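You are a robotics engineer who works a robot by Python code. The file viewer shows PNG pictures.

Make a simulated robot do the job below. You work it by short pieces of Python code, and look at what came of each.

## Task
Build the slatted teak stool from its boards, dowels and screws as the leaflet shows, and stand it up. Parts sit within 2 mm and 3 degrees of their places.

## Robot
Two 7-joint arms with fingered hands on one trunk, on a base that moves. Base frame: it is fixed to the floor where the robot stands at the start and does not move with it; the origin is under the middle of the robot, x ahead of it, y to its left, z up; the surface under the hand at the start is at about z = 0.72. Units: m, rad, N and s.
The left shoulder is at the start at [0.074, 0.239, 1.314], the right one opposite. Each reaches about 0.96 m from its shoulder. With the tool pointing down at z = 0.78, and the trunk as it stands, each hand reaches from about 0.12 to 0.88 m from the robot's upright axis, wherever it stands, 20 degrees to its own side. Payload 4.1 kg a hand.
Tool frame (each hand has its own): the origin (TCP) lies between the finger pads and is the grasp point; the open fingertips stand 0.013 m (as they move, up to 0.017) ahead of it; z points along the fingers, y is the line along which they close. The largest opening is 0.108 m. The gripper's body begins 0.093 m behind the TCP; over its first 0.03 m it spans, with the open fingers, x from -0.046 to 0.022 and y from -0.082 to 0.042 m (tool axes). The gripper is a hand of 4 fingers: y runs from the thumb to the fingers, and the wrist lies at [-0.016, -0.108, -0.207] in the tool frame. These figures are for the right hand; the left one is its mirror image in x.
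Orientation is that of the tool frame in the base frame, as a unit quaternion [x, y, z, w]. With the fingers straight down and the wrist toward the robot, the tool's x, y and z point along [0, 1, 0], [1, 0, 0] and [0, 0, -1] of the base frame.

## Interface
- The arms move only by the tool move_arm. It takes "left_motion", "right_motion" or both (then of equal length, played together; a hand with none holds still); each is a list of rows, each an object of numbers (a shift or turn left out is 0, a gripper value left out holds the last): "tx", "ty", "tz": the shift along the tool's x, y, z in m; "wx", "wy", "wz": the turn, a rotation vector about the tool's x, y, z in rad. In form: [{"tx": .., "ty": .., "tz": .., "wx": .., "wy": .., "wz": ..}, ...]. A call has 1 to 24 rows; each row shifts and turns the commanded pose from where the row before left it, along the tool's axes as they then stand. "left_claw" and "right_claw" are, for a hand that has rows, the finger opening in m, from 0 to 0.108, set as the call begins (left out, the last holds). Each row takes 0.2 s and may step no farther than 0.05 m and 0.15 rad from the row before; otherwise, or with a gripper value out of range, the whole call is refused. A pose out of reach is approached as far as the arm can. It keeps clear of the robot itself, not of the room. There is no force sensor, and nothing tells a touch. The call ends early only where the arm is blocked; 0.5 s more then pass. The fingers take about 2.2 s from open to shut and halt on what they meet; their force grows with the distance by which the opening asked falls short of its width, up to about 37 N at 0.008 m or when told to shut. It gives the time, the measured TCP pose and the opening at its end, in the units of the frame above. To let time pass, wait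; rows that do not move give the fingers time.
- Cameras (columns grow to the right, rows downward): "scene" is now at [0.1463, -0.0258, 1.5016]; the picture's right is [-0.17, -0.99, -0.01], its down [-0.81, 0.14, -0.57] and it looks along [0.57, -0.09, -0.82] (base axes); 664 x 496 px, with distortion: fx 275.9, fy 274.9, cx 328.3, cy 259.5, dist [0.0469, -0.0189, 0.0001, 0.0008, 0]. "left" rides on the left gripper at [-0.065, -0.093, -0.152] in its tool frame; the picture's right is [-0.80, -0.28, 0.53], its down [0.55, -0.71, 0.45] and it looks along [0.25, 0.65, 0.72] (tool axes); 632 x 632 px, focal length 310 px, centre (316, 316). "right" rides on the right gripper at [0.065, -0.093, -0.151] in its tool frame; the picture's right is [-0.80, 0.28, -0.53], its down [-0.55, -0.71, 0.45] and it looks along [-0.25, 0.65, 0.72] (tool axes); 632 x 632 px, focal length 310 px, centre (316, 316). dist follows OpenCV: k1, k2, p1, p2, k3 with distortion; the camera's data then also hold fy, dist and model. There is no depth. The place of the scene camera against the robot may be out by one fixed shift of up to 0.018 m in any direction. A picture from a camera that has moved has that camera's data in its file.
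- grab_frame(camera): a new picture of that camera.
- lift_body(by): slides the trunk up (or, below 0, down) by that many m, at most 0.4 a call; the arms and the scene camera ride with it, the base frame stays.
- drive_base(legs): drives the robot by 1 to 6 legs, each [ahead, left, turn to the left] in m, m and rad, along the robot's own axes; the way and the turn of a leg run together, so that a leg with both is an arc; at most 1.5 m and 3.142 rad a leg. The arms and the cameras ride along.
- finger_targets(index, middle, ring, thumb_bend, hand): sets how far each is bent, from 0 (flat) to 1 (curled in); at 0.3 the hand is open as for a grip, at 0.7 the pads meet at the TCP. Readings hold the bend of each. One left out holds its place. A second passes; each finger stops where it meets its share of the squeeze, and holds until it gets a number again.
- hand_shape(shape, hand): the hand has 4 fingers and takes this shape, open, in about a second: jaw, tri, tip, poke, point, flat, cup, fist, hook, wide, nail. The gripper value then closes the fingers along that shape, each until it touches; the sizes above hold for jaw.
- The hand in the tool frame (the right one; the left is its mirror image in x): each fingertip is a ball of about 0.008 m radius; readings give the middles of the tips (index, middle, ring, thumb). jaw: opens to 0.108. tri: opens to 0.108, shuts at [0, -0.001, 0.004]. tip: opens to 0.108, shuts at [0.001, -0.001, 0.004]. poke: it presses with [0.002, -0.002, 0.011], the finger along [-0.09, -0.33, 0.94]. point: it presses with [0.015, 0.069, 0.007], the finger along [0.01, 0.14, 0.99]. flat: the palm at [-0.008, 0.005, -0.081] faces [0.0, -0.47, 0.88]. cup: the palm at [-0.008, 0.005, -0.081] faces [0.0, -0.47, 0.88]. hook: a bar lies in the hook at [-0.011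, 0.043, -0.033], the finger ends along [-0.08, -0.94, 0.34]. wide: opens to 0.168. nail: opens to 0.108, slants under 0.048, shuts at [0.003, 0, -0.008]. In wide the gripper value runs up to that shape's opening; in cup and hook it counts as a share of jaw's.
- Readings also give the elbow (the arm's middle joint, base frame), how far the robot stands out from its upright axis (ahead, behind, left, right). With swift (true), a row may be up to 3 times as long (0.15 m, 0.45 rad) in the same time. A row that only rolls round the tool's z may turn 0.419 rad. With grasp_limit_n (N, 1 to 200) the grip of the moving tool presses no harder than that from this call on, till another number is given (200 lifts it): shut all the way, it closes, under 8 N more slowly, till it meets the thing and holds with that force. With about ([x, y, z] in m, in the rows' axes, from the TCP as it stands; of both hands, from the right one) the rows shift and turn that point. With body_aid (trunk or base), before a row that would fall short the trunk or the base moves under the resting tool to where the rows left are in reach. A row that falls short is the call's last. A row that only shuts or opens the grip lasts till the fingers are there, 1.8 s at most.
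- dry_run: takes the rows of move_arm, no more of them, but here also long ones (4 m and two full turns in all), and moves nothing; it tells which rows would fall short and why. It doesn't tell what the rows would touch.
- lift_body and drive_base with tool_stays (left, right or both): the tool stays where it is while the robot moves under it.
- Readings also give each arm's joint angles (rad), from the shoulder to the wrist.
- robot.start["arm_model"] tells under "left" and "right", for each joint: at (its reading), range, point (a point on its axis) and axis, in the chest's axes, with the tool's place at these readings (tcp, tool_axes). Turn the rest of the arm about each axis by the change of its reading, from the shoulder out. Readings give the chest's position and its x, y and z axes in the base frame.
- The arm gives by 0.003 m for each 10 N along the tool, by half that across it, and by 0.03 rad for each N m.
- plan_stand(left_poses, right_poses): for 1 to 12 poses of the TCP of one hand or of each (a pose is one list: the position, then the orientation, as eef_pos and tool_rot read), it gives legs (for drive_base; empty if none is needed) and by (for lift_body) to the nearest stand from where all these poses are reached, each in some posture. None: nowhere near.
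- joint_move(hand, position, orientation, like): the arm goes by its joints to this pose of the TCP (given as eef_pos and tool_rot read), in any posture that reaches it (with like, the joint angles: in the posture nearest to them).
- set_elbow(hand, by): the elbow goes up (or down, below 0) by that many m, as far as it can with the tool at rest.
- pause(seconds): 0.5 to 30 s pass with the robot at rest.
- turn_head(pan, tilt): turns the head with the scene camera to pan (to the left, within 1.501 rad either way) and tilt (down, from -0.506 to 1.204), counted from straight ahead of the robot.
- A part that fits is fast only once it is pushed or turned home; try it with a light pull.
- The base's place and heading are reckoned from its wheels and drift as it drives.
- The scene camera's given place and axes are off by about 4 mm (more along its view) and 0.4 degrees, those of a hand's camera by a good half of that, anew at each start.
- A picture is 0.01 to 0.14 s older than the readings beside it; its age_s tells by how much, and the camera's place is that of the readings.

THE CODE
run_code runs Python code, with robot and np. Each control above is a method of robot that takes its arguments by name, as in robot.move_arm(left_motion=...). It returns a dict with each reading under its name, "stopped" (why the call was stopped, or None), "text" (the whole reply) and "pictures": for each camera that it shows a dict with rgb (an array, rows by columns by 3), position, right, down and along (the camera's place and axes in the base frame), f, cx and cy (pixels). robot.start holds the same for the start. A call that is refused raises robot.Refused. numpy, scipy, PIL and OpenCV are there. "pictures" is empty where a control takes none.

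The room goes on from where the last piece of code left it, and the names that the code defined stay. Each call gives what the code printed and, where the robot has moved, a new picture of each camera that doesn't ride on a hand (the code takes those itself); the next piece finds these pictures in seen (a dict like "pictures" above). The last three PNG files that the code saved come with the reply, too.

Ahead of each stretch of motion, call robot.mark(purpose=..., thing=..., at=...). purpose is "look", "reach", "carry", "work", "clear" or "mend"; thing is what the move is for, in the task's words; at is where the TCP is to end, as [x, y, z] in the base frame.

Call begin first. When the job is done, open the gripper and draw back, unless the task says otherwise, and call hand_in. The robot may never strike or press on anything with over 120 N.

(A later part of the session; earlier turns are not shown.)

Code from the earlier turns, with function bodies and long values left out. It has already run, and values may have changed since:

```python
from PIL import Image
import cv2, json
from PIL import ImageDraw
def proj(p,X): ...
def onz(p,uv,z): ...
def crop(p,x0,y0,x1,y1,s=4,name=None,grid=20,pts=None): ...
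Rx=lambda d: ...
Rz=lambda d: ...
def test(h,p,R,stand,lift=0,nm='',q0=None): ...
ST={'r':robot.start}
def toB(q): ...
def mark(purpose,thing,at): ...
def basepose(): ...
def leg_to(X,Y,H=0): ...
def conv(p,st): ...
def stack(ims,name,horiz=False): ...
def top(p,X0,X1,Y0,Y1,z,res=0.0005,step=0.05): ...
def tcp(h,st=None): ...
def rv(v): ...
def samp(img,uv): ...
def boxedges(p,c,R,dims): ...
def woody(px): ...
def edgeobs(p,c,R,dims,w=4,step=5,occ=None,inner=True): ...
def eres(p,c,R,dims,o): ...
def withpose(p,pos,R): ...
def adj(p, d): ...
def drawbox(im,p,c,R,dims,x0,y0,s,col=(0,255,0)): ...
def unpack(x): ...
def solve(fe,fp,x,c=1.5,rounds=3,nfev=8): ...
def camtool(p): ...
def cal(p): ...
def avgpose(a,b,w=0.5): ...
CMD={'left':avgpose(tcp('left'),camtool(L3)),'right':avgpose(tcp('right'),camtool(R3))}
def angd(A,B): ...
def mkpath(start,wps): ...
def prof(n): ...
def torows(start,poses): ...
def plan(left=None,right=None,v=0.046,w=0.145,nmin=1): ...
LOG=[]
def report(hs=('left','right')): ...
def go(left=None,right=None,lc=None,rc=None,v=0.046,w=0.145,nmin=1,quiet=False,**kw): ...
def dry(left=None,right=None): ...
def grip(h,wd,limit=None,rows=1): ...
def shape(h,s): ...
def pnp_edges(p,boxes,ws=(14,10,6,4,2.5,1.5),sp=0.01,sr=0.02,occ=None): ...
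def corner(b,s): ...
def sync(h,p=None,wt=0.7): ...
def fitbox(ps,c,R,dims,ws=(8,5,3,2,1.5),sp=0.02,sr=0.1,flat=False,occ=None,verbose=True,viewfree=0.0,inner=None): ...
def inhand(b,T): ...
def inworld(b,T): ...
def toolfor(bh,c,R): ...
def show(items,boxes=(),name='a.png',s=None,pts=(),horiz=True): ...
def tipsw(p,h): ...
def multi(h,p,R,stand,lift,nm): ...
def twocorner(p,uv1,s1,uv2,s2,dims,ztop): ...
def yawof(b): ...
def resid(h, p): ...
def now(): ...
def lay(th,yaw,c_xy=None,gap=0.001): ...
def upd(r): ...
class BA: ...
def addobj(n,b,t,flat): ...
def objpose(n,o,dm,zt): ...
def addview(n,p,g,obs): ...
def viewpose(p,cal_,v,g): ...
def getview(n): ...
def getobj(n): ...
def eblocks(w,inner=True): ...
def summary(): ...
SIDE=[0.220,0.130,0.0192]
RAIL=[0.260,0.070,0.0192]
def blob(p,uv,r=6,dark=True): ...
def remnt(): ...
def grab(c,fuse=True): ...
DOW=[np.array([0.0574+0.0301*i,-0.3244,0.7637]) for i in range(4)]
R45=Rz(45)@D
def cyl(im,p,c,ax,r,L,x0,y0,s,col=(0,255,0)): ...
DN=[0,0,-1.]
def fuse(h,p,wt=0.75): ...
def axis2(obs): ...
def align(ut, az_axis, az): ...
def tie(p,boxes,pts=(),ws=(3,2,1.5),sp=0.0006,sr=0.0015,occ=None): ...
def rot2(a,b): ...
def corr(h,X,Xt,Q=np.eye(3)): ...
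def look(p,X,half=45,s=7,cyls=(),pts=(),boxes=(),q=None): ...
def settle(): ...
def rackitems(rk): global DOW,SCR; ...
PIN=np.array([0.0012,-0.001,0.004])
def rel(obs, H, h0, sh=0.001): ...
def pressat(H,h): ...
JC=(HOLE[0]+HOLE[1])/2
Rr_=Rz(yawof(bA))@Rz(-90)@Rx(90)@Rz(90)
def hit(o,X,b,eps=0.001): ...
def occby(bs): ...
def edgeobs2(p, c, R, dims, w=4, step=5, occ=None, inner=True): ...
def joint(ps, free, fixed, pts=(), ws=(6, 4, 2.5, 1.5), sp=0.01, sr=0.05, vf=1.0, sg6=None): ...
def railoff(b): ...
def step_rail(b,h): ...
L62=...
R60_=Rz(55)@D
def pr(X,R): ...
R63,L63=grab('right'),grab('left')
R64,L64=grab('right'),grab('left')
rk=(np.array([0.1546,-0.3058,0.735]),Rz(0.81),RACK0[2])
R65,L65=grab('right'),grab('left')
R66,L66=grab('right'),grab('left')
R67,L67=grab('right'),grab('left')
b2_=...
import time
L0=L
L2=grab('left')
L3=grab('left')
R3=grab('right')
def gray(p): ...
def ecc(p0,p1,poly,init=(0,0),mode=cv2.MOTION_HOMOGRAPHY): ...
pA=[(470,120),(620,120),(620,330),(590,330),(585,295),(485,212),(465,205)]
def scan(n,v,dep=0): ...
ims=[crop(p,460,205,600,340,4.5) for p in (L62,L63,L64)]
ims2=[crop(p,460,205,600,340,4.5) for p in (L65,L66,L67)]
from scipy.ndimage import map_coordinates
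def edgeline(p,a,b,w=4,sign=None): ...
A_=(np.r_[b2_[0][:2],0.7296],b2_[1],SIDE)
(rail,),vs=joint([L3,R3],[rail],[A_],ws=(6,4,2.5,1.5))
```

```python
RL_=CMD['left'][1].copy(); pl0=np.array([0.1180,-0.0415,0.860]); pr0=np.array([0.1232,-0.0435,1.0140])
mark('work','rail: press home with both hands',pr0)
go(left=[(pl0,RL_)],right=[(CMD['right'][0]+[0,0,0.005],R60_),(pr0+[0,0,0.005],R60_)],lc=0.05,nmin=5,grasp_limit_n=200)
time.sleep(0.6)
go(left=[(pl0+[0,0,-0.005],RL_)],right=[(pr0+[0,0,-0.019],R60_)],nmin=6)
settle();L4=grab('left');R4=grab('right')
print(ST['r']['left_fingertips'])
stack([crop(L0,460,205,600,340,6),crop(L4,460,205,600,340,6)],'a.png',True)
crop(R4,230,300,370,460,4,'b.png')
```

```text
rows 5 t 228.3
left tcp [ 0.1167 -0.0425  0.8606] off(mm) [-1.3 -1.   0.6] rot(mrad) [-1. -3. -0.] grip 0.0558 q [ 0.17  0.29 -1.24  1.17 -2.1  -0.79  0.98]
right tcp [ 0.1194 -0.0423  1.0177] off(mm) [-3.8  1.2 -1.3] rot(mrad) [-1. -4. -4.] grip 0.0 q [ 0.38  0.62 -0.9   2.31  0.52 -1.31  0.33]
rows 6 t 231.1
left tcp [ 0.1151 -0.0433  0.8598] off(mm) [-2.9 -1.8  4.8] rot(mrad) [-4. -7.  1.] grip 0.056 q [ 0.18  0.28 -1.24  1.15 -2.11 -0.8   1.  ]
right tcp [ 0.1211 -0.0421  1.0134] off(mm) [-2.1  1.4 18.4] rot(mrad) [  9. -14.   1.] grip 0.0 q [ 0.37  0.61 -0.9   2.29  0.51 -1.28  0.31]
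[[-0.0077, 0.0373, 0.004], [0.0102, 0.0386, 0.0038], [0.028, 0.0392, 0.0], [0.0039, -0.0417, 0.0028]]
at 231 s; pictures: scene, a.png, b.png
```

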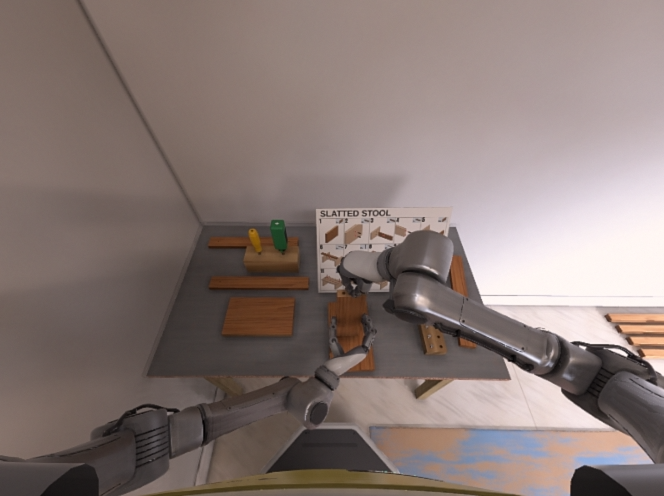

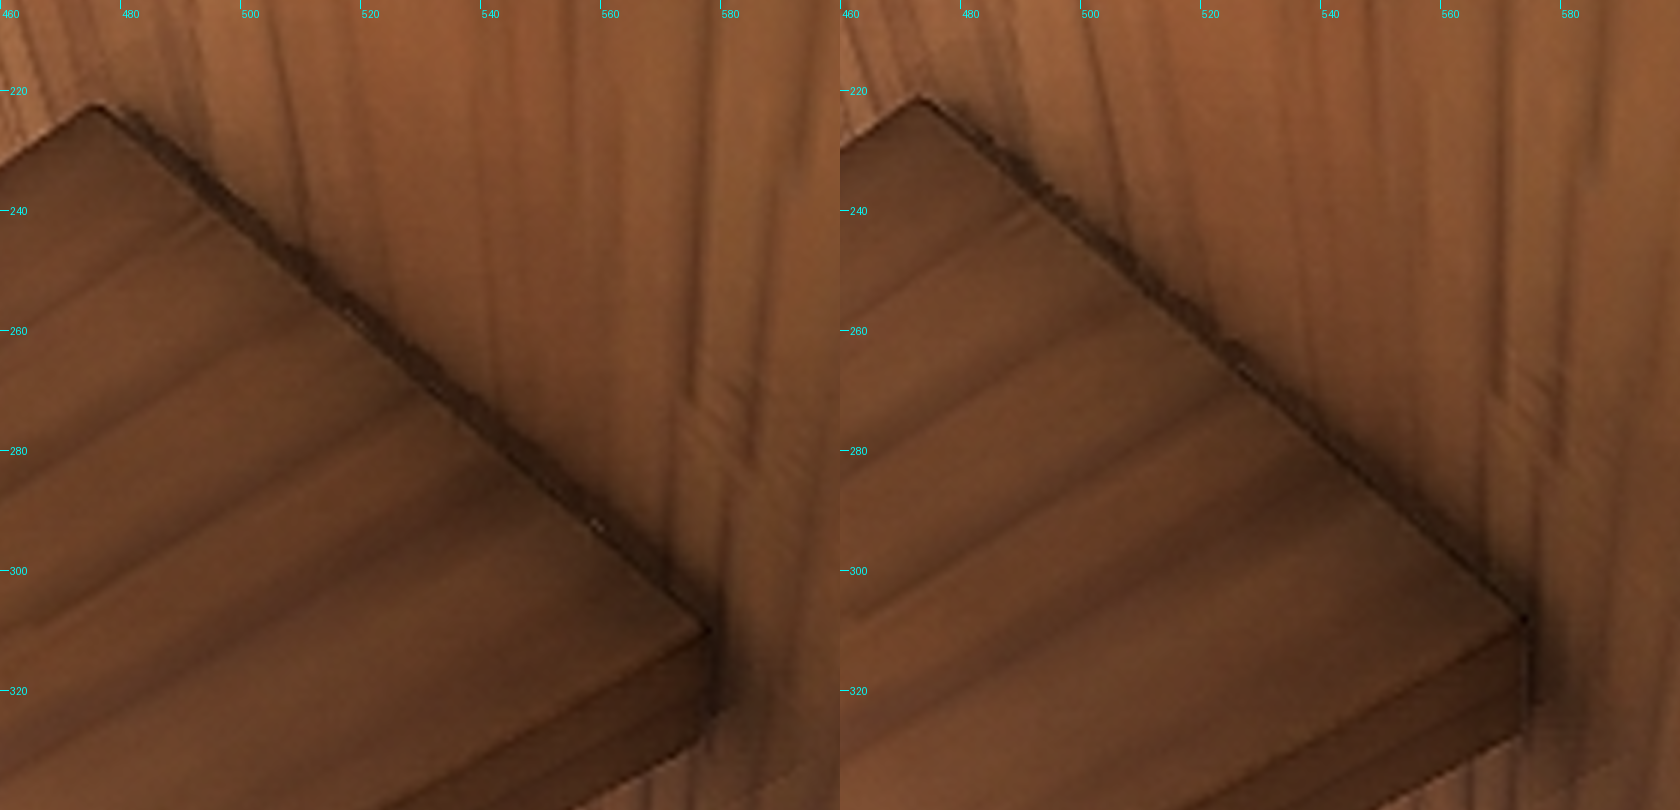

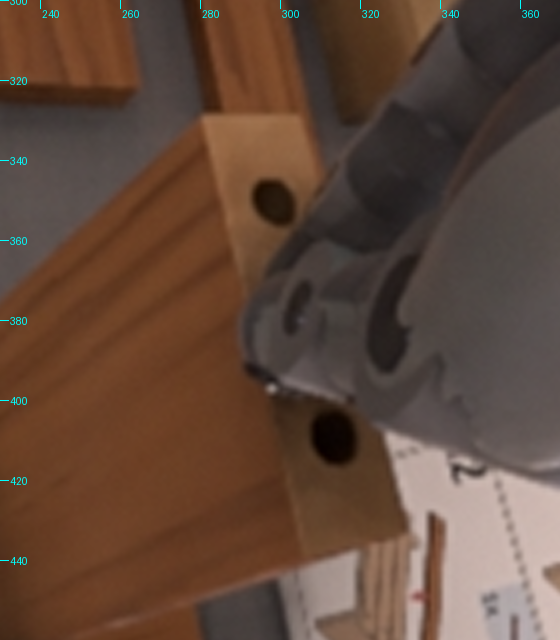

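```python
def gapm(p,init=None):
    if init is None: init=proj(cal(p),JC)-proj(cal(L0),JC)
    best=None
    for d in ((0,0),(2,0),(-2,0)):
        W,e,s=ecc(L0,p,pA,np.array(init)+d)
        if best is None or e<best[1]: best=(W,e)
        if e<0.7: break
    W=best[0];g=cv2.GaussianBlur(gray(p),(0,0),0.4);out=[]
    a=np.array([476,222.]);b=np.array([578.3,310]);d=(b-a)/np.linalg.norm(b-a);n=np.array([d[1],-d[0]]);ss=np.arange(-5,6,0.1)
    for t0,t1 in((0.12,0.35),(0.38,0.62),(0.65,0.9)):
        P=a+(b-a)*np.linspace(t0,t1,50)[:,None,None]+n*ss[None,:,None];U=W(P.reshape(-1,2)).reshape(P.shape)
        v=map_coordinates(g,[U[...,1],U[...,0]],order=3).mean(0);dv=np.gradient(v);out.append(ss[dv.argmin()])
    print('edge offset mm (down +)',np.round(np.array(out)/[2.05,2.35,2.65],2),'ecc',round(best[1],2))
for p in(L65,L66,L0,L2,L3,L4): gapm(p)
O_=np.array([0.1249,-0.0393,0.741])
def rock(a,dl=-0.005,dr=-0.019):
    Q=Rx(a);return dict(left=[(O_+Q@(pl0+[0,0,dl]-O_),Q@RL_)],right=[(O_+Q@(pr0+[0.0015,0,dr]-O_),R60_)])
mark('work','rail: rock it home',pr0)
go(**rock(-0.8),nmin=3);settle();L5=grab('left');gapm(L5)
go(**rock(0.8),nmin=4);settle();L6=grab('left');gapm(L6)
stack([crop(L5,460,205,600,340,6),crop(L6,460,205,600,340,6)],'a.png',True)
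```

```text
edge offset mm (down +) [-2.15 -1.87 -1.7 ] ecc 0.65
edge offset mm (down +) [-0.34 -0.26 -0.15] ecc 0.56
edge offset mm (down +) [-0.39 -0.26 -0.19] ecc 0.0
edge offset mm (down +) [-0.59 -0.3  -0.08] ecc 0.62
edge offset mm (down +) [-0.29 -0.17 -0.11] ecc 0.53
edge offset mm (down +) [-0.15 -0.04  0.04] ecc 0.58
rows 3 t 232.2
left tcp [ 0.1152 -0.0429  0.8598] off(mm) [-2.8 -3.   4.8] rot(mrad) [ 4. -4.  0.] grip 0.056 q [ 0.18  0.28 -1.24  1.15 -2.11 -0.81  1.  ]
right tcp [ 0.121  -0.041   1.0134] off(mm) [-3.7 -1.1 18.4] rot(mrad) [ 4. -9. -2.] grip 0.0 q [ 0.38  0.61 -0.9   2.28  0.51 -1.29  0.31]
edge offset mm (down +) [-0.2  -0.04  0.11] ecc 0.58
rows 4 t 233.4
left tcp [ 0.1151 -0.0438  0.8597] off(mm) [-2.9 -0.7  4.7] rot(mrad) [-7. -9.  5.] grip 0.056 q [ 0.18  0.28 -1.24  1.15 -2.11 -0.8   0.98]
right tcp [ 0.1218 -0.0414  1.0129] off(mm) [-2.9  5.7 18. ] rot(mrad) [ 11. -12.   2.] grip 0.0 q [ 0.37  0.62 -0.9   2.29  0.52 -1.27  0.3 ]
edge offset mm (down +) [0.15 0.17 0.19] ecc 0.59
at 233 s; pictures: scene, a.png
```

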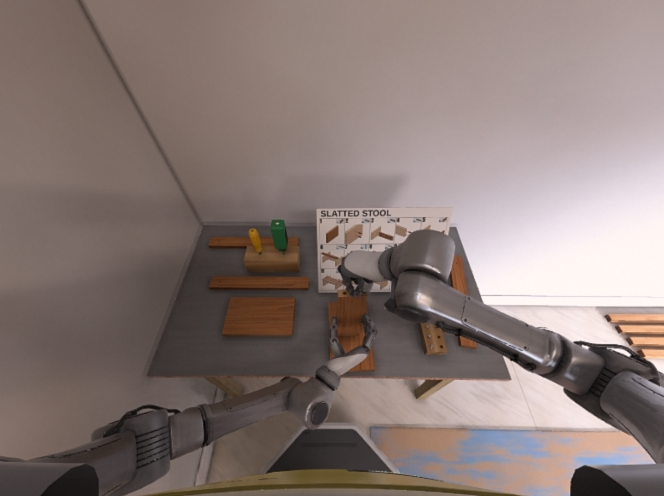

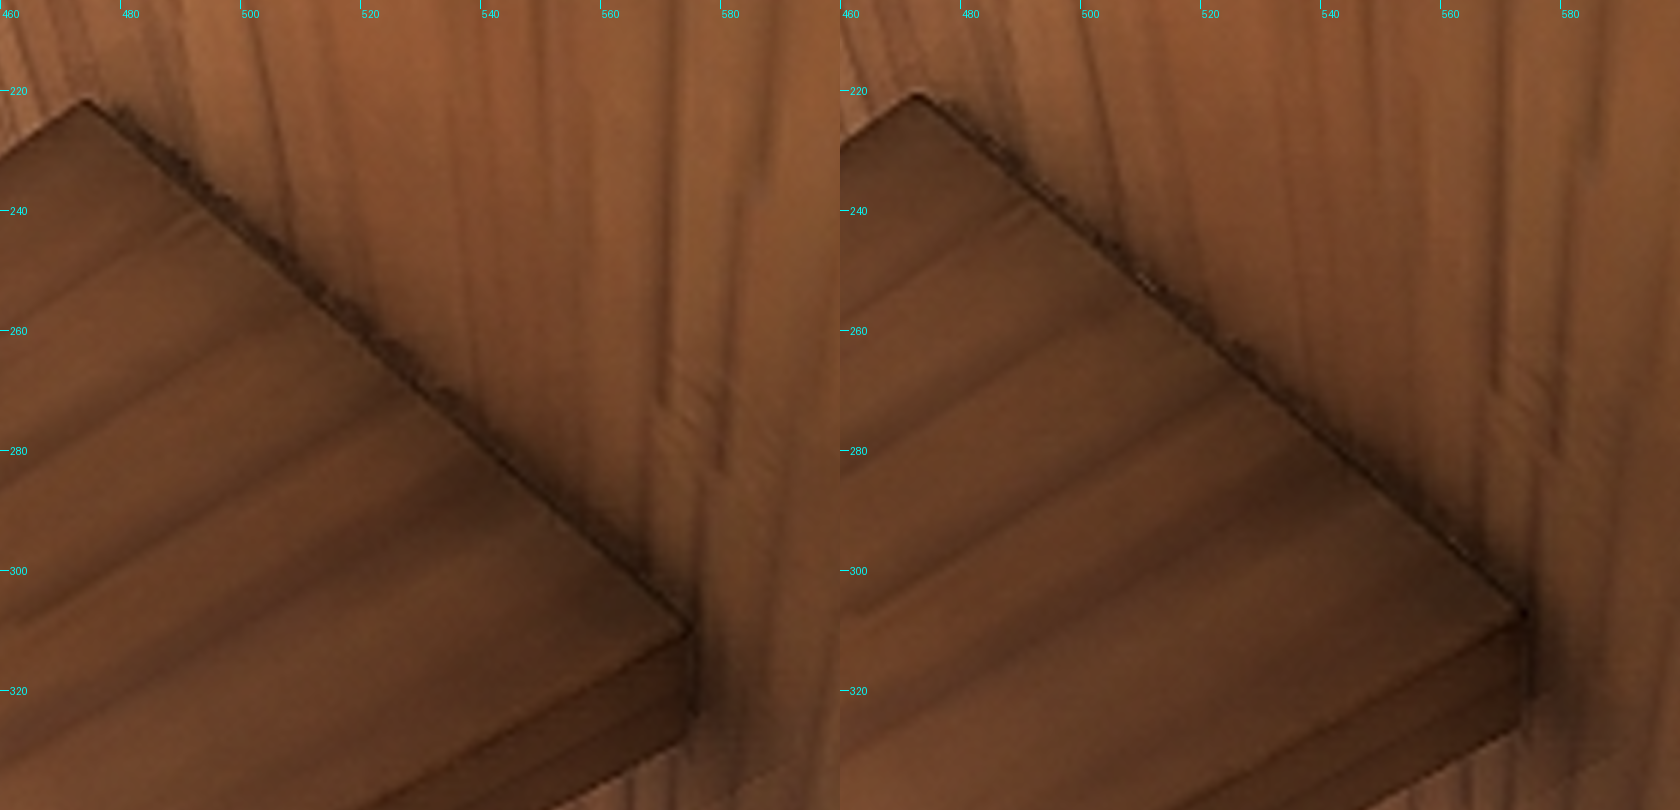

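```python
pA2=[(500,110),(620,110),(620,240),(590,245),(540,205),(500,180)]
ini=proj(cal(L64),JC)-proj(cal(L0),JC);print(ini)
W64,e,s=ecc(L0,L64,pA2,ini);print(e,s)
ini=proj(cal(L65),JC)-proj(cal(L0),JC)
W65,e,s=ecc(L0,L65,pA,ini);print(e,s)
def warped(p,W,x0,y0,x1,y1,s):
    uu,vv=np.meshgrid(x0+np.arange(int((x1-x0)*s))/s,y0+np.arange(int((y1-y0)*s))/s);U=W(np.stack([uu.ravel(),vv.ravel()],1)).reshape(uu.shape+(2,)).astype(np.float32)
    return cv2.remap(p['rgb'],U[...,0],U[...,1],cv2.INTER_CUBIC)
q=cal(L0)
ims=[]
for p,W in((L64,W64),(L65,W65),(L0,lambda P:P)):
    a=warped(p,W,530,265,580,315,12);a=np.clip((a/255.)**0.6*330,0,255).astype(np.uint8);im=Image.fromarray(a);d=ImageDraw.Draw(im)
    for x in range(530,580,5): d.line([((x-530)*12,0),((x-530)*12,8)],fill=(0,255,255));d.text(((x-530)*12+2,8),str(x),fill=(0,255,255))
    for y in range(265,315,5): d.line([(0,(y-265)*12),(8,(y-265)*12)],fill=(0,255,255));d.text((10,(y-265)*12-5),str(y),fill=(0,255,255))
    ims.append(im)
stack(ims,'a.png',True)
```

```text
[ 12.5435 -11.1183]
3.2012124218822664 2.7808175
3.269433175443931 3.061259
at 233 s; pictures: a.png
```

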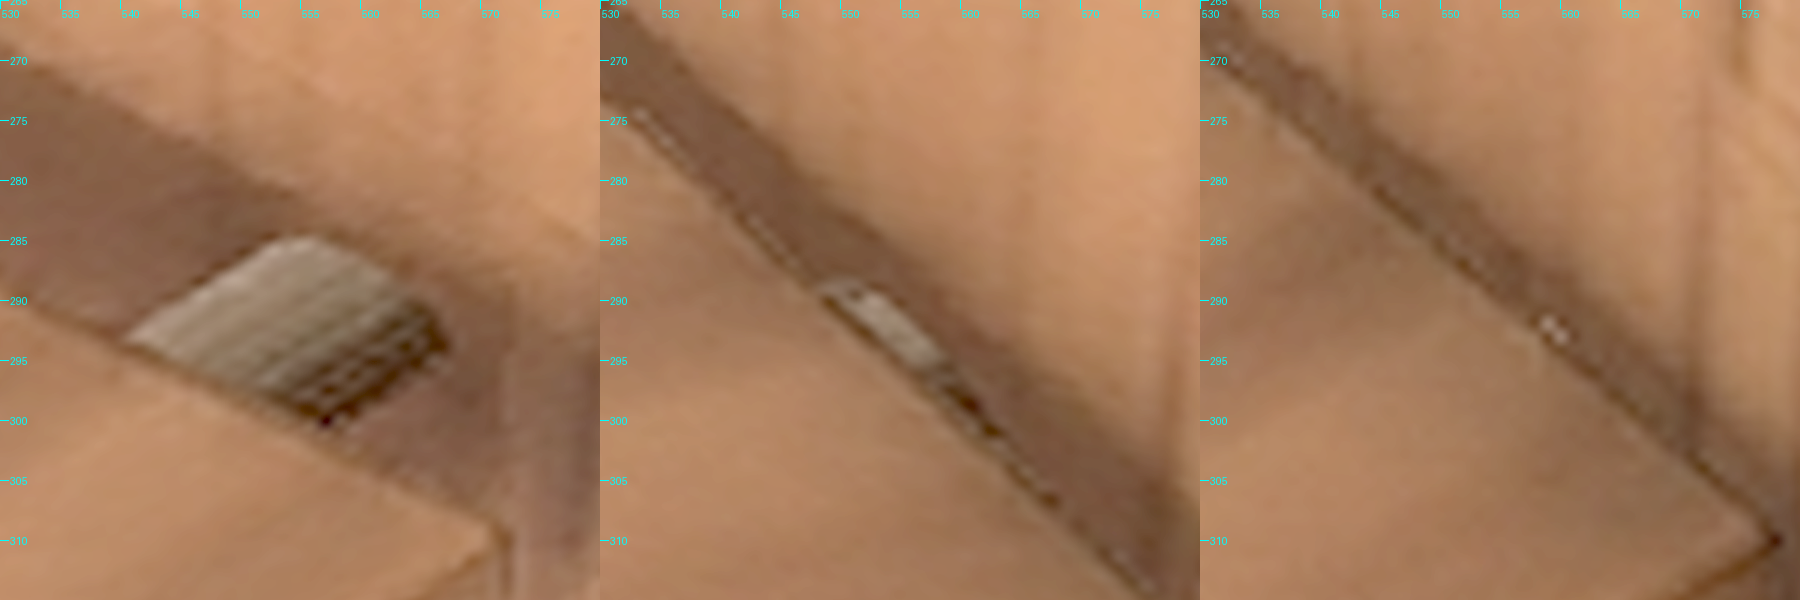

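```python
for a in(-1.3,0.8,-1.3):
    ok=go(**rock(a,dr=-0.022),nmin=4);settle();L7=grab('left');gapm(L7)
    if not ok: break
R7=grab('right')
stack([crop(L6,460,205,600,340,6),crop(L7,460,205,600,340,6),crop(R7,230,300,370,460,3)],'a.png',True)
```

```text
rows 4 t 234.8
left tcp [ 0.1152 -0.0427  0.8596] off(mm) [-2.8 -3.8  4.6] rot(mrad) [ 5. -8.  3.] grip 0.0558 q [ 0.19  0.28 -1.25  1.14 -2.11 -0.82  1.02]
right tcp [ 0.1217 -0.0392  1.0135] off(mm) [-3.  -1.4 21.5] rot(mrad) [  1. -14.  -2.] grip 0.0 q [ 0.38  0.6  -0.91  2.28  0.51 -1.29  0.31]
edge offset mm (down +) [0.05 0.26 0.42] ecc 0.6
rows 4 t 236.1
left tcp [ 0.1162 -0.0445  0.8586] off(mm) [-1.8 -1.4  3.6] rot(mrad) [-12. -11.   5.] grip 0.0559 q [ 0.18  0.28 -1.24  1.14 -2.1  -0.8   0.98]
right tcp [ 0.1225 -0.0429  1.0122] off(mm) [-2.2  4.1 20.3] rot(mrad) [ 11. -14.   1.] grip 0.0 q [ 0.37  0.62 -0.9   2.29  0.52 -1.27  0.3 ]
edge offset mm (down +) [0.59 0.55 0.57] ecc 0.58
rows 4 t 237.3
left tcp [ 0.1162 -0.0426  0.8585] off(mm) [-1.8 -3.7  3.5] rot(mrad) [ 1. -6. -1.] grip 0.0559 q [ 0.19  0.28 -1.25  1.14 -2.11 -0.82  1.02]
right tcp [ 0.1205 -0.0393  1.0125] off(mm) [-4.2 -1.5 20.5] rot(mrad) [ -2. -13.   1.] grip 0.0 q [ 0.39  0.6  -0.91  2.28  0.51 -1.29  0.31]
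edge offset mm (down +) [0.39 0.55 0.72] ecc 0.69
at 237 s; pictures: scene
```

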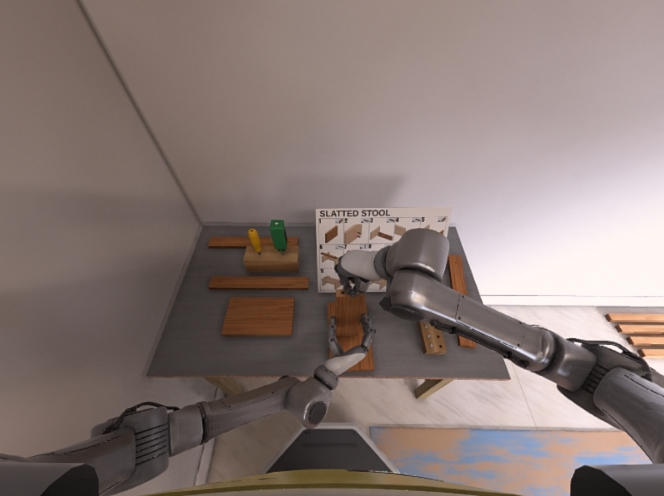

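```python
go(**rock(0.8,dl=-0.006,dr=-0.023),nmin=4);settle();L8=grab('left');gapm(L8)
R8=grab('right')
stack([crop(L7,460,205,600,340,5),crop(L8,460,205,600,340,5),crop(R8,230,300,370,460,3)],'c.png',True)
```

```text
rows 4 t 238.7
left tcp [ 0.1165 -0.0441  0.8585] off(mm) [-1.5 -1.   4.5] rot(mrad) [-13.  -6.   3.] grip 0.0562 q [ 0.18  0.28 -1.24  1.14 -2.1  -0.8   0.99]
right tcp [ 0.121  -0.0423  1.0126] off(mm) [-3.7  4.7 21.7] rot(mrad) [ 11. -16.   2.] grip 0.0 q [ 0.37  0.62 -0.9   2.29  0.52 -1.27  0.3 ]
edge offset mm (down +) [0.73 0.72 0.72] ecc 0.56
at 239 s; pictures: scene, c.png
```

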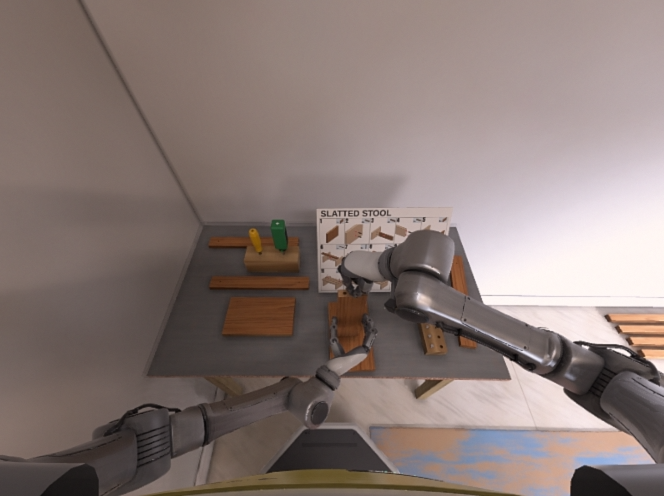

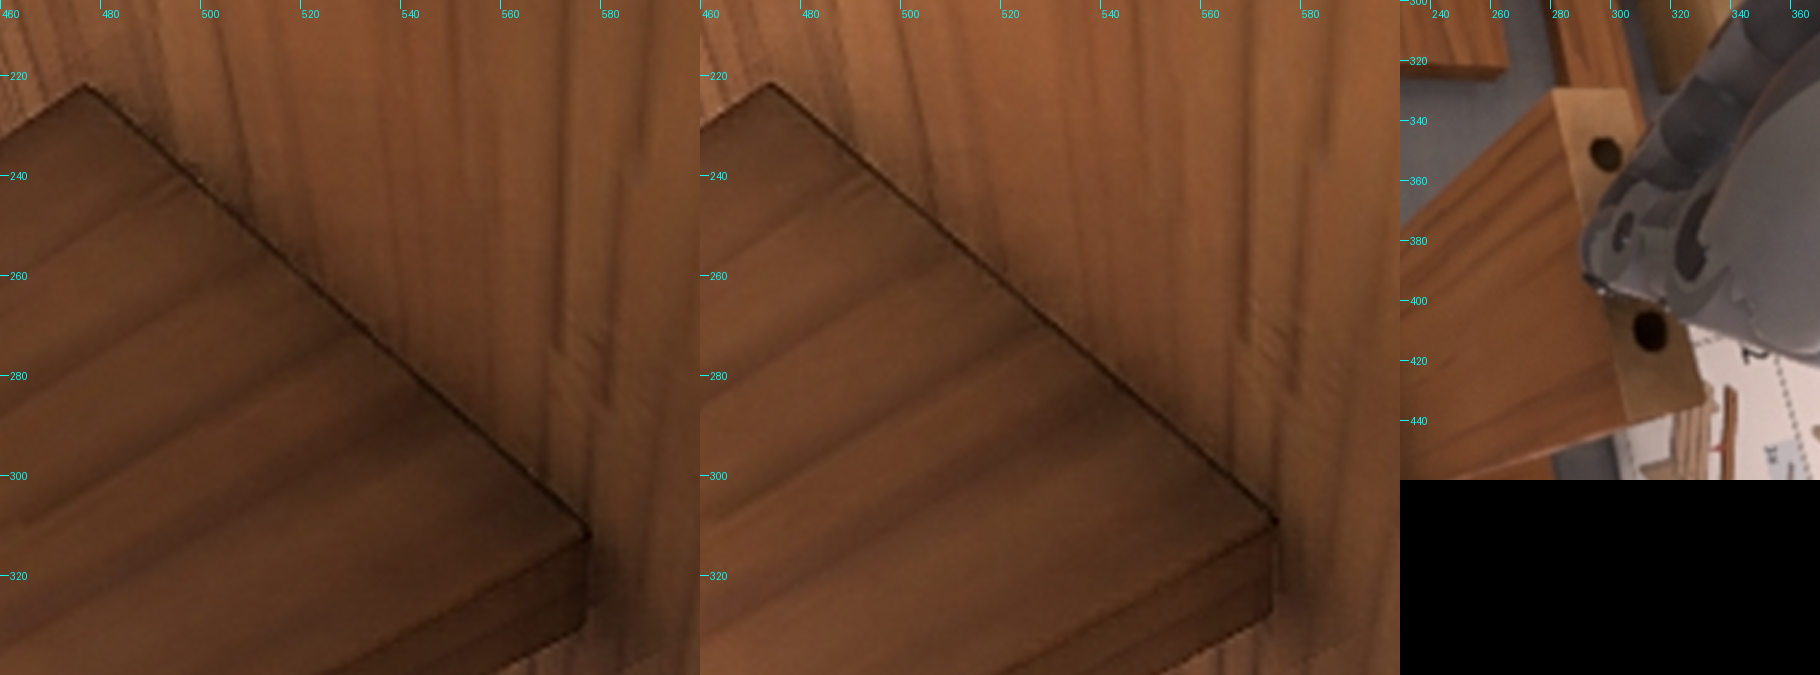

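```python
for a in(-1.3,0.8,-1.3,0.8):
    ok=go(**rock(a,dl=-0.0065,dr=-0.023),nmin=4,quiet=True);settle();L9=grab('left');gapm(L9)
    if not ok: break
report();R9=grab('right')
stack([crop(L8,460,205,600,340,5),crop(L9,460,205,600,340,5),crop(R9,230,300,370,460,3)],'d.png',True)
```

```text
edge offset mm (down +) [0.68 0.77 0.79] ecc 0.64
edge offset mm (down +) [0.78 0.81 0.83] ecc 0.57
edge offset mm (down +) [0.73 0.81 0.83] ecc 0.71
edge offset mm (down +) [0.73 0.81 0.83] ecc 0.62
left tcp [ 0.1157 -0.043   0.8591] off(mm) [-2.3  0.   5.6] rot(mrad) [-13.  -4.   1.] grip 0.0564 q [ 0.18  0.28 -1.25  1.14 -2.1  -0.8   0.98]
right tcp [ 0.1225 -0.0423  1.0118] off(mm) [-2.2  4.7 20.9] rot(mrad) [ 17. -13.   1.] grip 0.0 q [ 0.37  0.62 -0.9   2.28  0.52 -1.26  0.3 ]
at 244 s; pictures: scene, d.png
```

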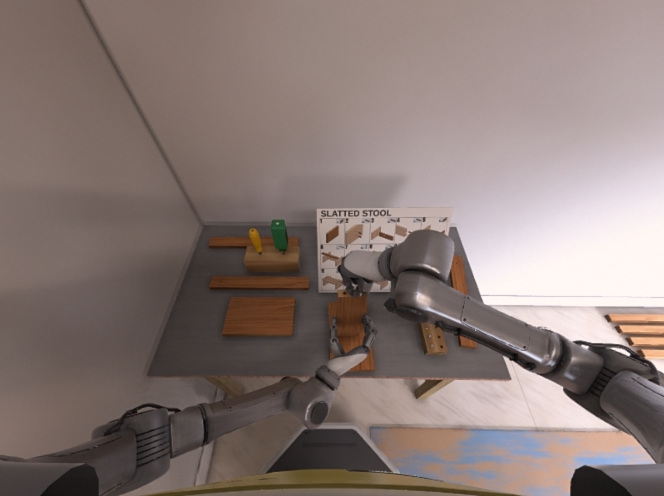

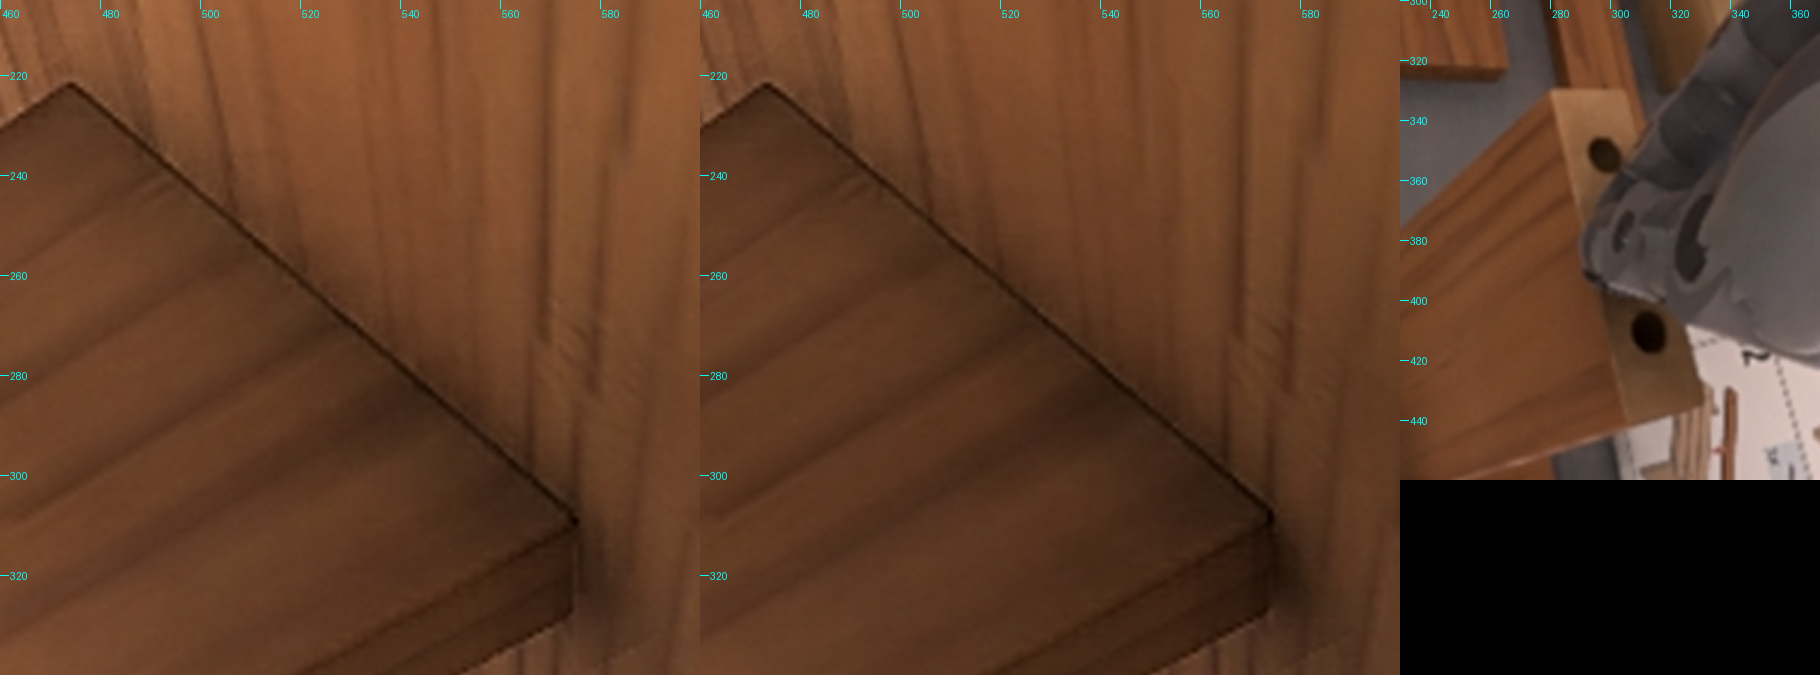

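```python
mark('work','rail: light pull to check the fit',pl0+[0,0,0.005])
go(left=[(pl0+[0,0,0.005],RL_)],right=[(pr0+[0.002,0,0.012],R60_),(pr0+[0.004,-0.03,0.03],R60_)],nmin=6)
settle();L10=grab('left');R10=grab('right');gapm(L10,init=(-5,0))
print(camtool(L10)[0],camtool(L9)[0])
stack([crop(L9,380,100,632,440,3),crop(L10,380,100,632,440,3)],'a.png',True)
```

```text
rows 6 t 245.6
left tcp [ 0.116  -0.0432  0.8638] off(mm) [-2.  -1.7 -1.2] rot(mrad) [ 4. -1. -0.] grip 0.0559 q [ 0.18  0.3  -1.24  1.19 -2.09 -0.78  0.96]
right tcp [ 0.124  -0.0742  1.0431] off(mm) [-3.2 -0.7 -0.9] rot(mrad) [ 0. -2. -4.] grip 0.0 q [ 0.39  0.7  -0.83  2.38  0.62 -1.32  0.32]
edge offset mm (down +) [1.07 0.98 0.91] ecc 0.69
[ 0.1171 -0.0425  0.8642] [ 0.1166 -0.0422  0.8587]
at 247 s; pictures: scene, a.png
```

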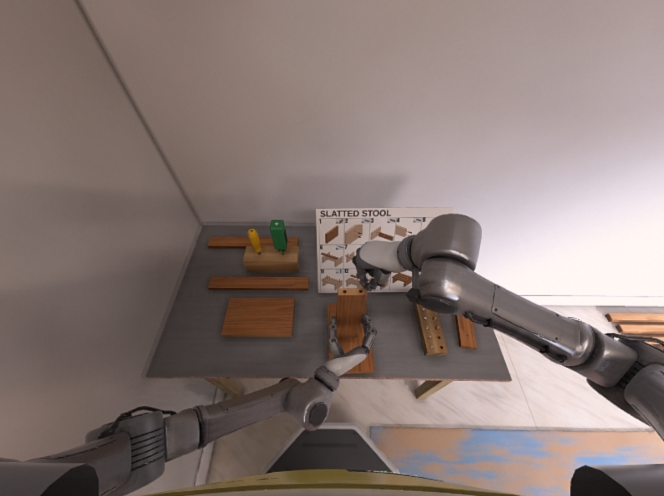

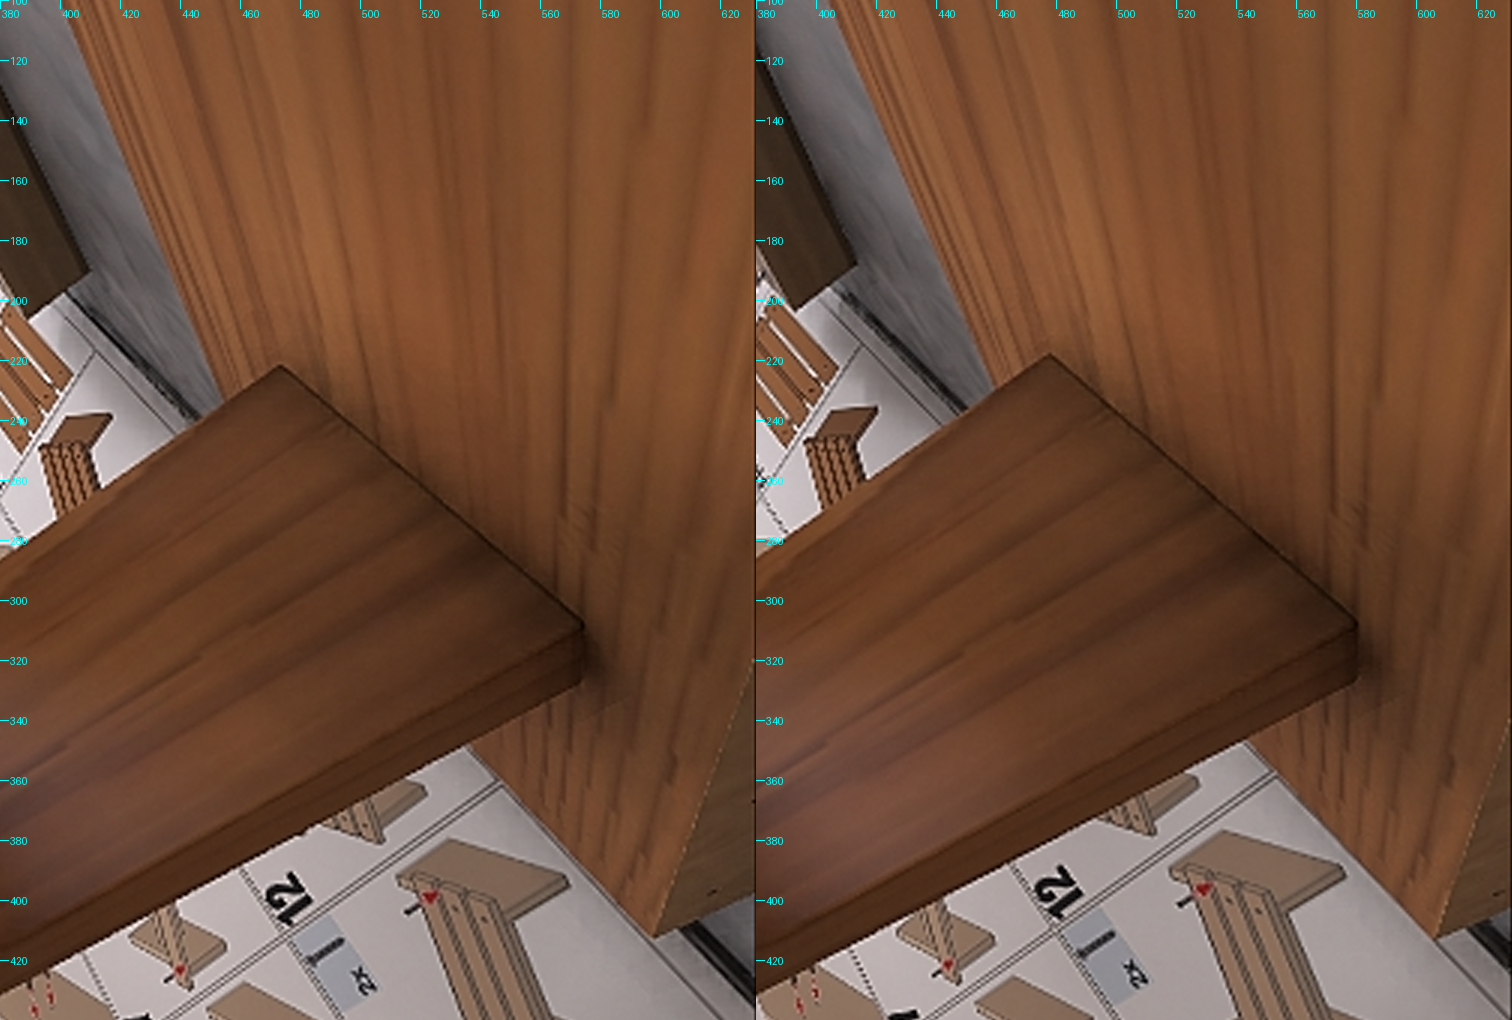

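```python
sync('right',R10,1.0)
def pin(X,R,z): 
    p=np.array(X,float)-R@PIN; p[2]=z; return (p,R)
mark('reach','third dowel',pin(DOW[2],R45,0.765)[0])
go(left=[(pl0,RL_)],right=[(np.array([0.13,-0.2,0.98]),R45),(np.array([0.137,-0.31,0.85]),R45),pin(DOW[2],R45,0.795)],rc=0.019)
settle();R11=grab('right');L11=grab('left')
fuse('right',R11)
cy=rackitems(rk)
(rk2,),vs=joint([R11,L11],[rk],[],ws=(5,3,2,1.5),sg6=[0.003,0.003,0.0005,0.003,0.003,0.02])
stack([look(R11,DOW[2],80,5.5,cyls=cy,boxes=[rk]),look(L11,DOW[2],60,7,cyls=cy,boxes=[rk])],'a.png',True)
print(ST['r']['right_fingertips'],rk,rk2)
```

```text
rows 10 t 250.5
left tcp [ 0.1169 -0.044   0.86  ] off(mm) [-1.1 -2.5  0. ] rot(mrad) [-7. -4. -1.] grip 0.0562 q [ 0.18  0.29 -1.25  1.16 -2.1  -0.81  0.99]
right tcp [ 0.1392 -0.3225  0.7947] off(mm) [-1.2 -0.8 -0.3] rot(mrad) [-2.  4.  8.] grip 0.0201 q [ 0.09  0.91 -0.76  1.72  0.92 -0.54 -0.26]
joint shift [ 1.2 -0.3 -0.1] turn [ 0.03 -0.06  0.04] sd [0.49 0.54 0.36] [0.15 0.08 0.08] [(0, 0, 91, 0.09), (1, 0, 62, 0.07)] []
[[-0.0002, 0.0171, 0.0036], [-0.0087, -0.0041, -0.0509], [-0.028, -0.0075, -0.0597], [0.0003, -0.018, 0.003]] (array([ 0.1546, -0.3058,  0.735 ]), array([[ 0.9999, -0.0141,  0.    ],
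       [ 0.0141,  0.9999,  0.    ],
       [ 0.    ,  0.    ,  1.    ]]), [0.18, 0.061, 0.03]) (array([ 0.1558, -0.3061,  0.7349]), array([[ 0.9999, -0.0149, -0.0011],
       [ 0.0149,  0.9999, -0.0006],
       [ 0.0011,  0.0005,  1.    ]]), [0.18, 0.061, 0.03])
at 250 s; pictures: scene, a.png
```

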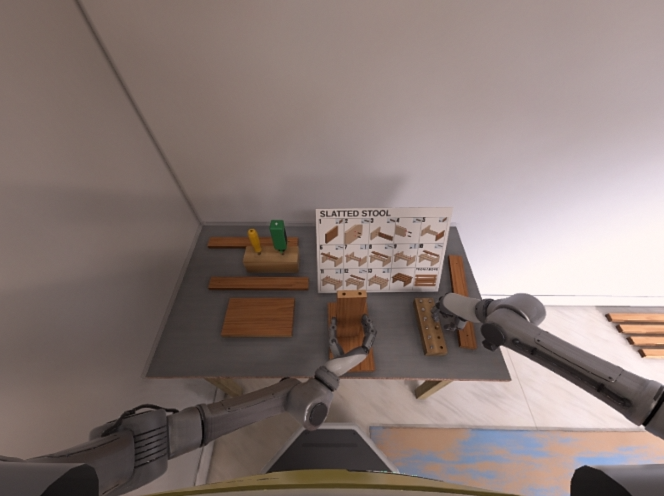

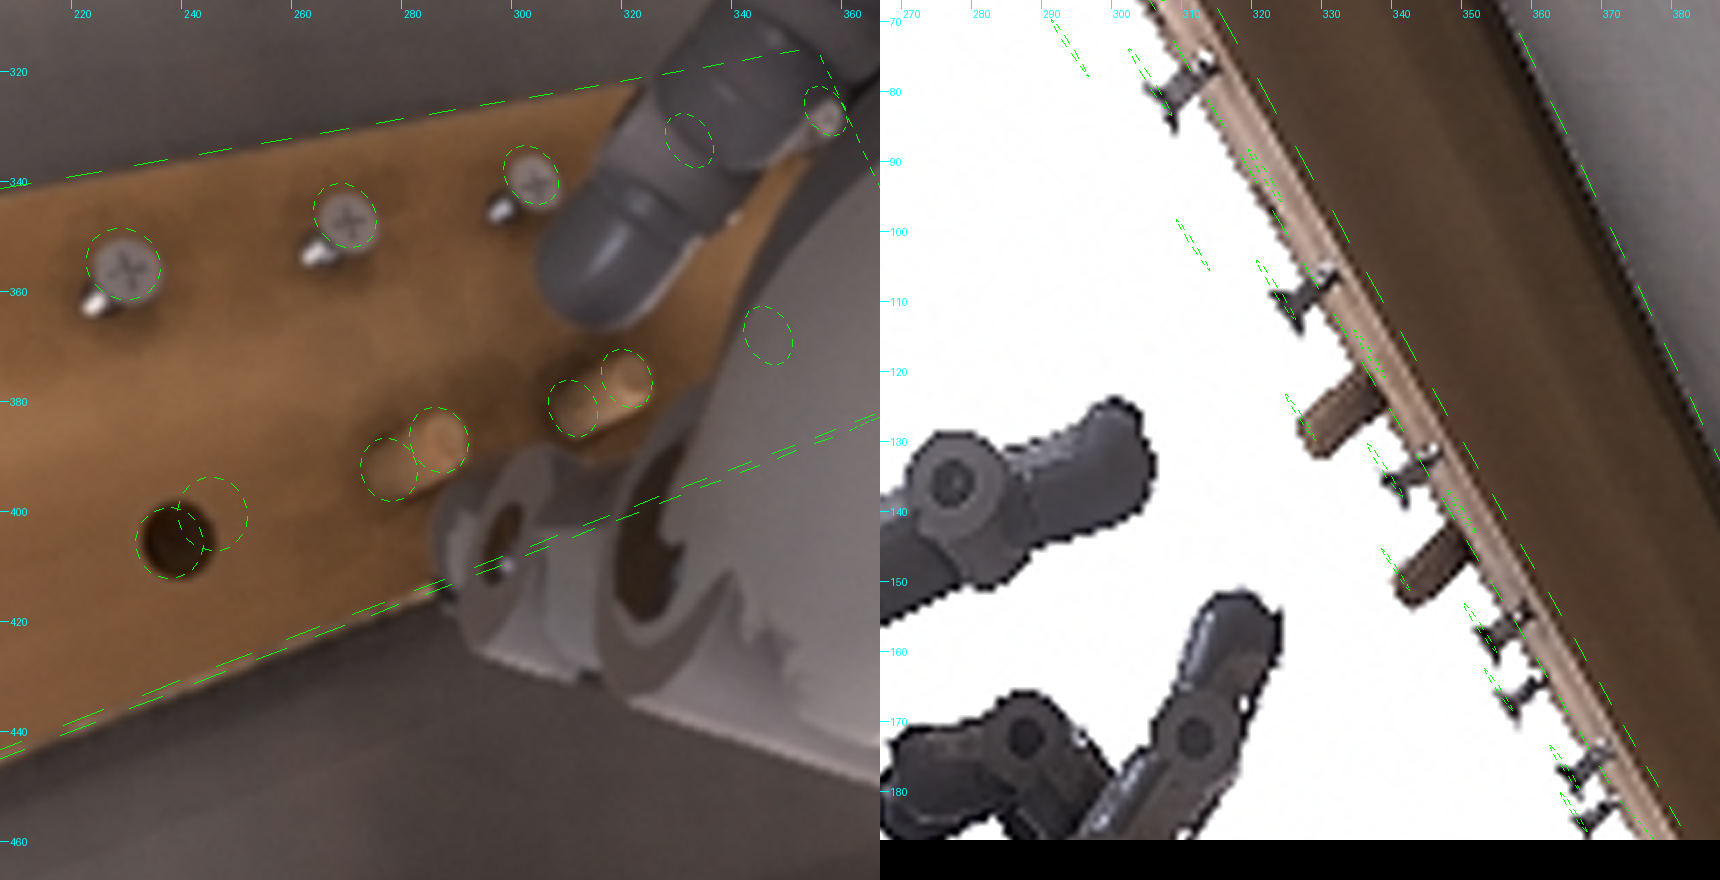

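```python
q=cal(R11)
d3=onz(q,(286.8,387.4),0.7645);d4=onz(q,(321.3,376.3),0.7645);print(d3,d4,DOW[2],DOW[3])
d3=(d3+DOW[2]+[0.0012,-0.0003,0])/2
go(right=[pin(d3,R45,0.7657)],nmin=5)
grip('right',0.0,limit=2.5);time.sleep(0.6)
R12=grab('right');L12=grab('left')
mark('carry','third dowel',[0.125,-0.02,1.04])
go(right=[pin(d3,R45,0.7657+0.028)],v=0.009)
settle();R13=grab('right');L13=grab('left')
print(ST['r']['right_fingertips'])
T=tcp('right');tip=T[0]+T[1]@[0.001,0,0.030]
stack([look(R12,d3,40,8),look(R13,tip,40,8,cyls=[(tip+[0,0,0.03],DN,0.004,0.03)]),look(L13,tip,40,8,cyls=[(tip+[0,0,0.03],DN,0.004,0.03)])],'a.png',True)
```

```text
[ 0.1383 -0.3219  0.7645] [ 0.1685 -0.3214  0.7645] [ 0.139  -0.3215  0.7637] [ 0.169  -0.3209  0.7637]
rows 5 t 252.0
right tcp [ 0.1405 -0.3216  0.7655] off(mm) [-0.3  0.4 -0.2] rot(mrad) [ 1. -6. -3.] grip 0.0201 q [ 0.1   0.86 -0.79  1.62  0.94 -0.48 -0.31]
right grip 0.0061 bend [0.68, 0.95, 0.98, 0.67] tips [[0.0005, 0.0089, 0.0042], [-0.0092, -0.0033, -0.0546], [-0.0268, -0.0064, -0.0636], [0.0014, -0.0114, 0.0027]]
rows 5 t 255.0
right tcp [ 0.1426 -0.3208  0.795 ] off(mm) [1.8 1.2 1.3] rot(mrad) [ 0. -4. -3.] grip 0.0064 q [ 0.09  0.9  -0.76  1.71  0.9  -0.53 -0.25]
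[[0.0005, 0.0089, 0.0042], [-0.0088, -0.002, -0.0561], [-0.0271, -0.0075, -0.0652], [0.0014, -0.0114, 0.0027]]
at 255 s; pictures: scene, a.png
```

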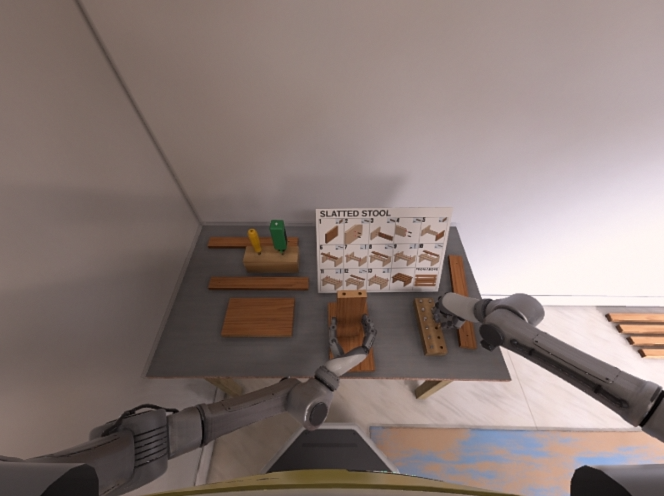

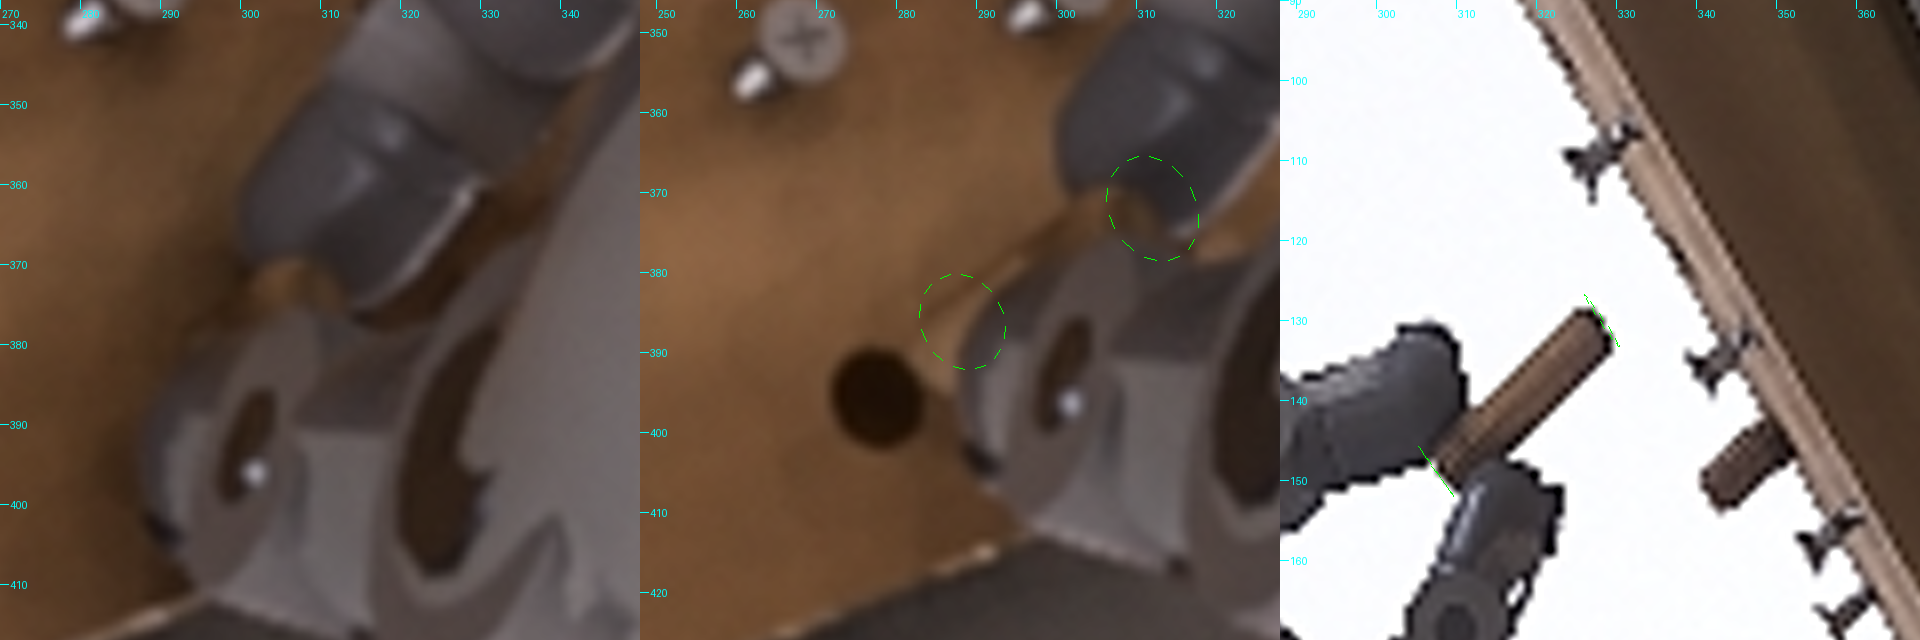

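```python
fuse('right',R13,0.5)
HR=np.array([0.1245,-0.059,0.9996]);HLf=np.array([0.1232,-0.021,0.9996])
TIP=np.array([0.001,-0.001,0.031])
mark('carry','third dowel',HR-R45@TIP)
go(right=[(np.array([0.14,-0.29,0.88]),R45),(np.array([0.13,-0.19,1.03]),R45),(HR+[0,-0.02,0.03]-R45@TIP,R45),(HR+[0,0,0.016]-R45@TIP,R45)],v=0.04)
settle();R14=grab('right');L14=grab('left');fuse('right',R14,0.5)
T=tcp('right');tip=T[0]+T[1]@TIP
stack([look(R14,tip,50,8,cyls=[(tip+[0,0,0.03],DN,0.004,0.03)],pts=[HR,HLf]),look(L14,tip,50,8,cyls=[(tip+[0,0,0.03],DN,0.004,0.03)],pts=[HR,HLf])],'a.png',True)
```

```text
rows 13 t 258.1
right tcp [ 0.1266 -0.0595  1.047 ] off(mm) [ 0.7 -0.5  0.4] rot(mrad) [-4.  4.  5.] grip 0.0075 q [ 0.39  0.63 -0.87  2.38  0.45 -1.42  0.49]
at 258 s; pictures: scene, a.png
```

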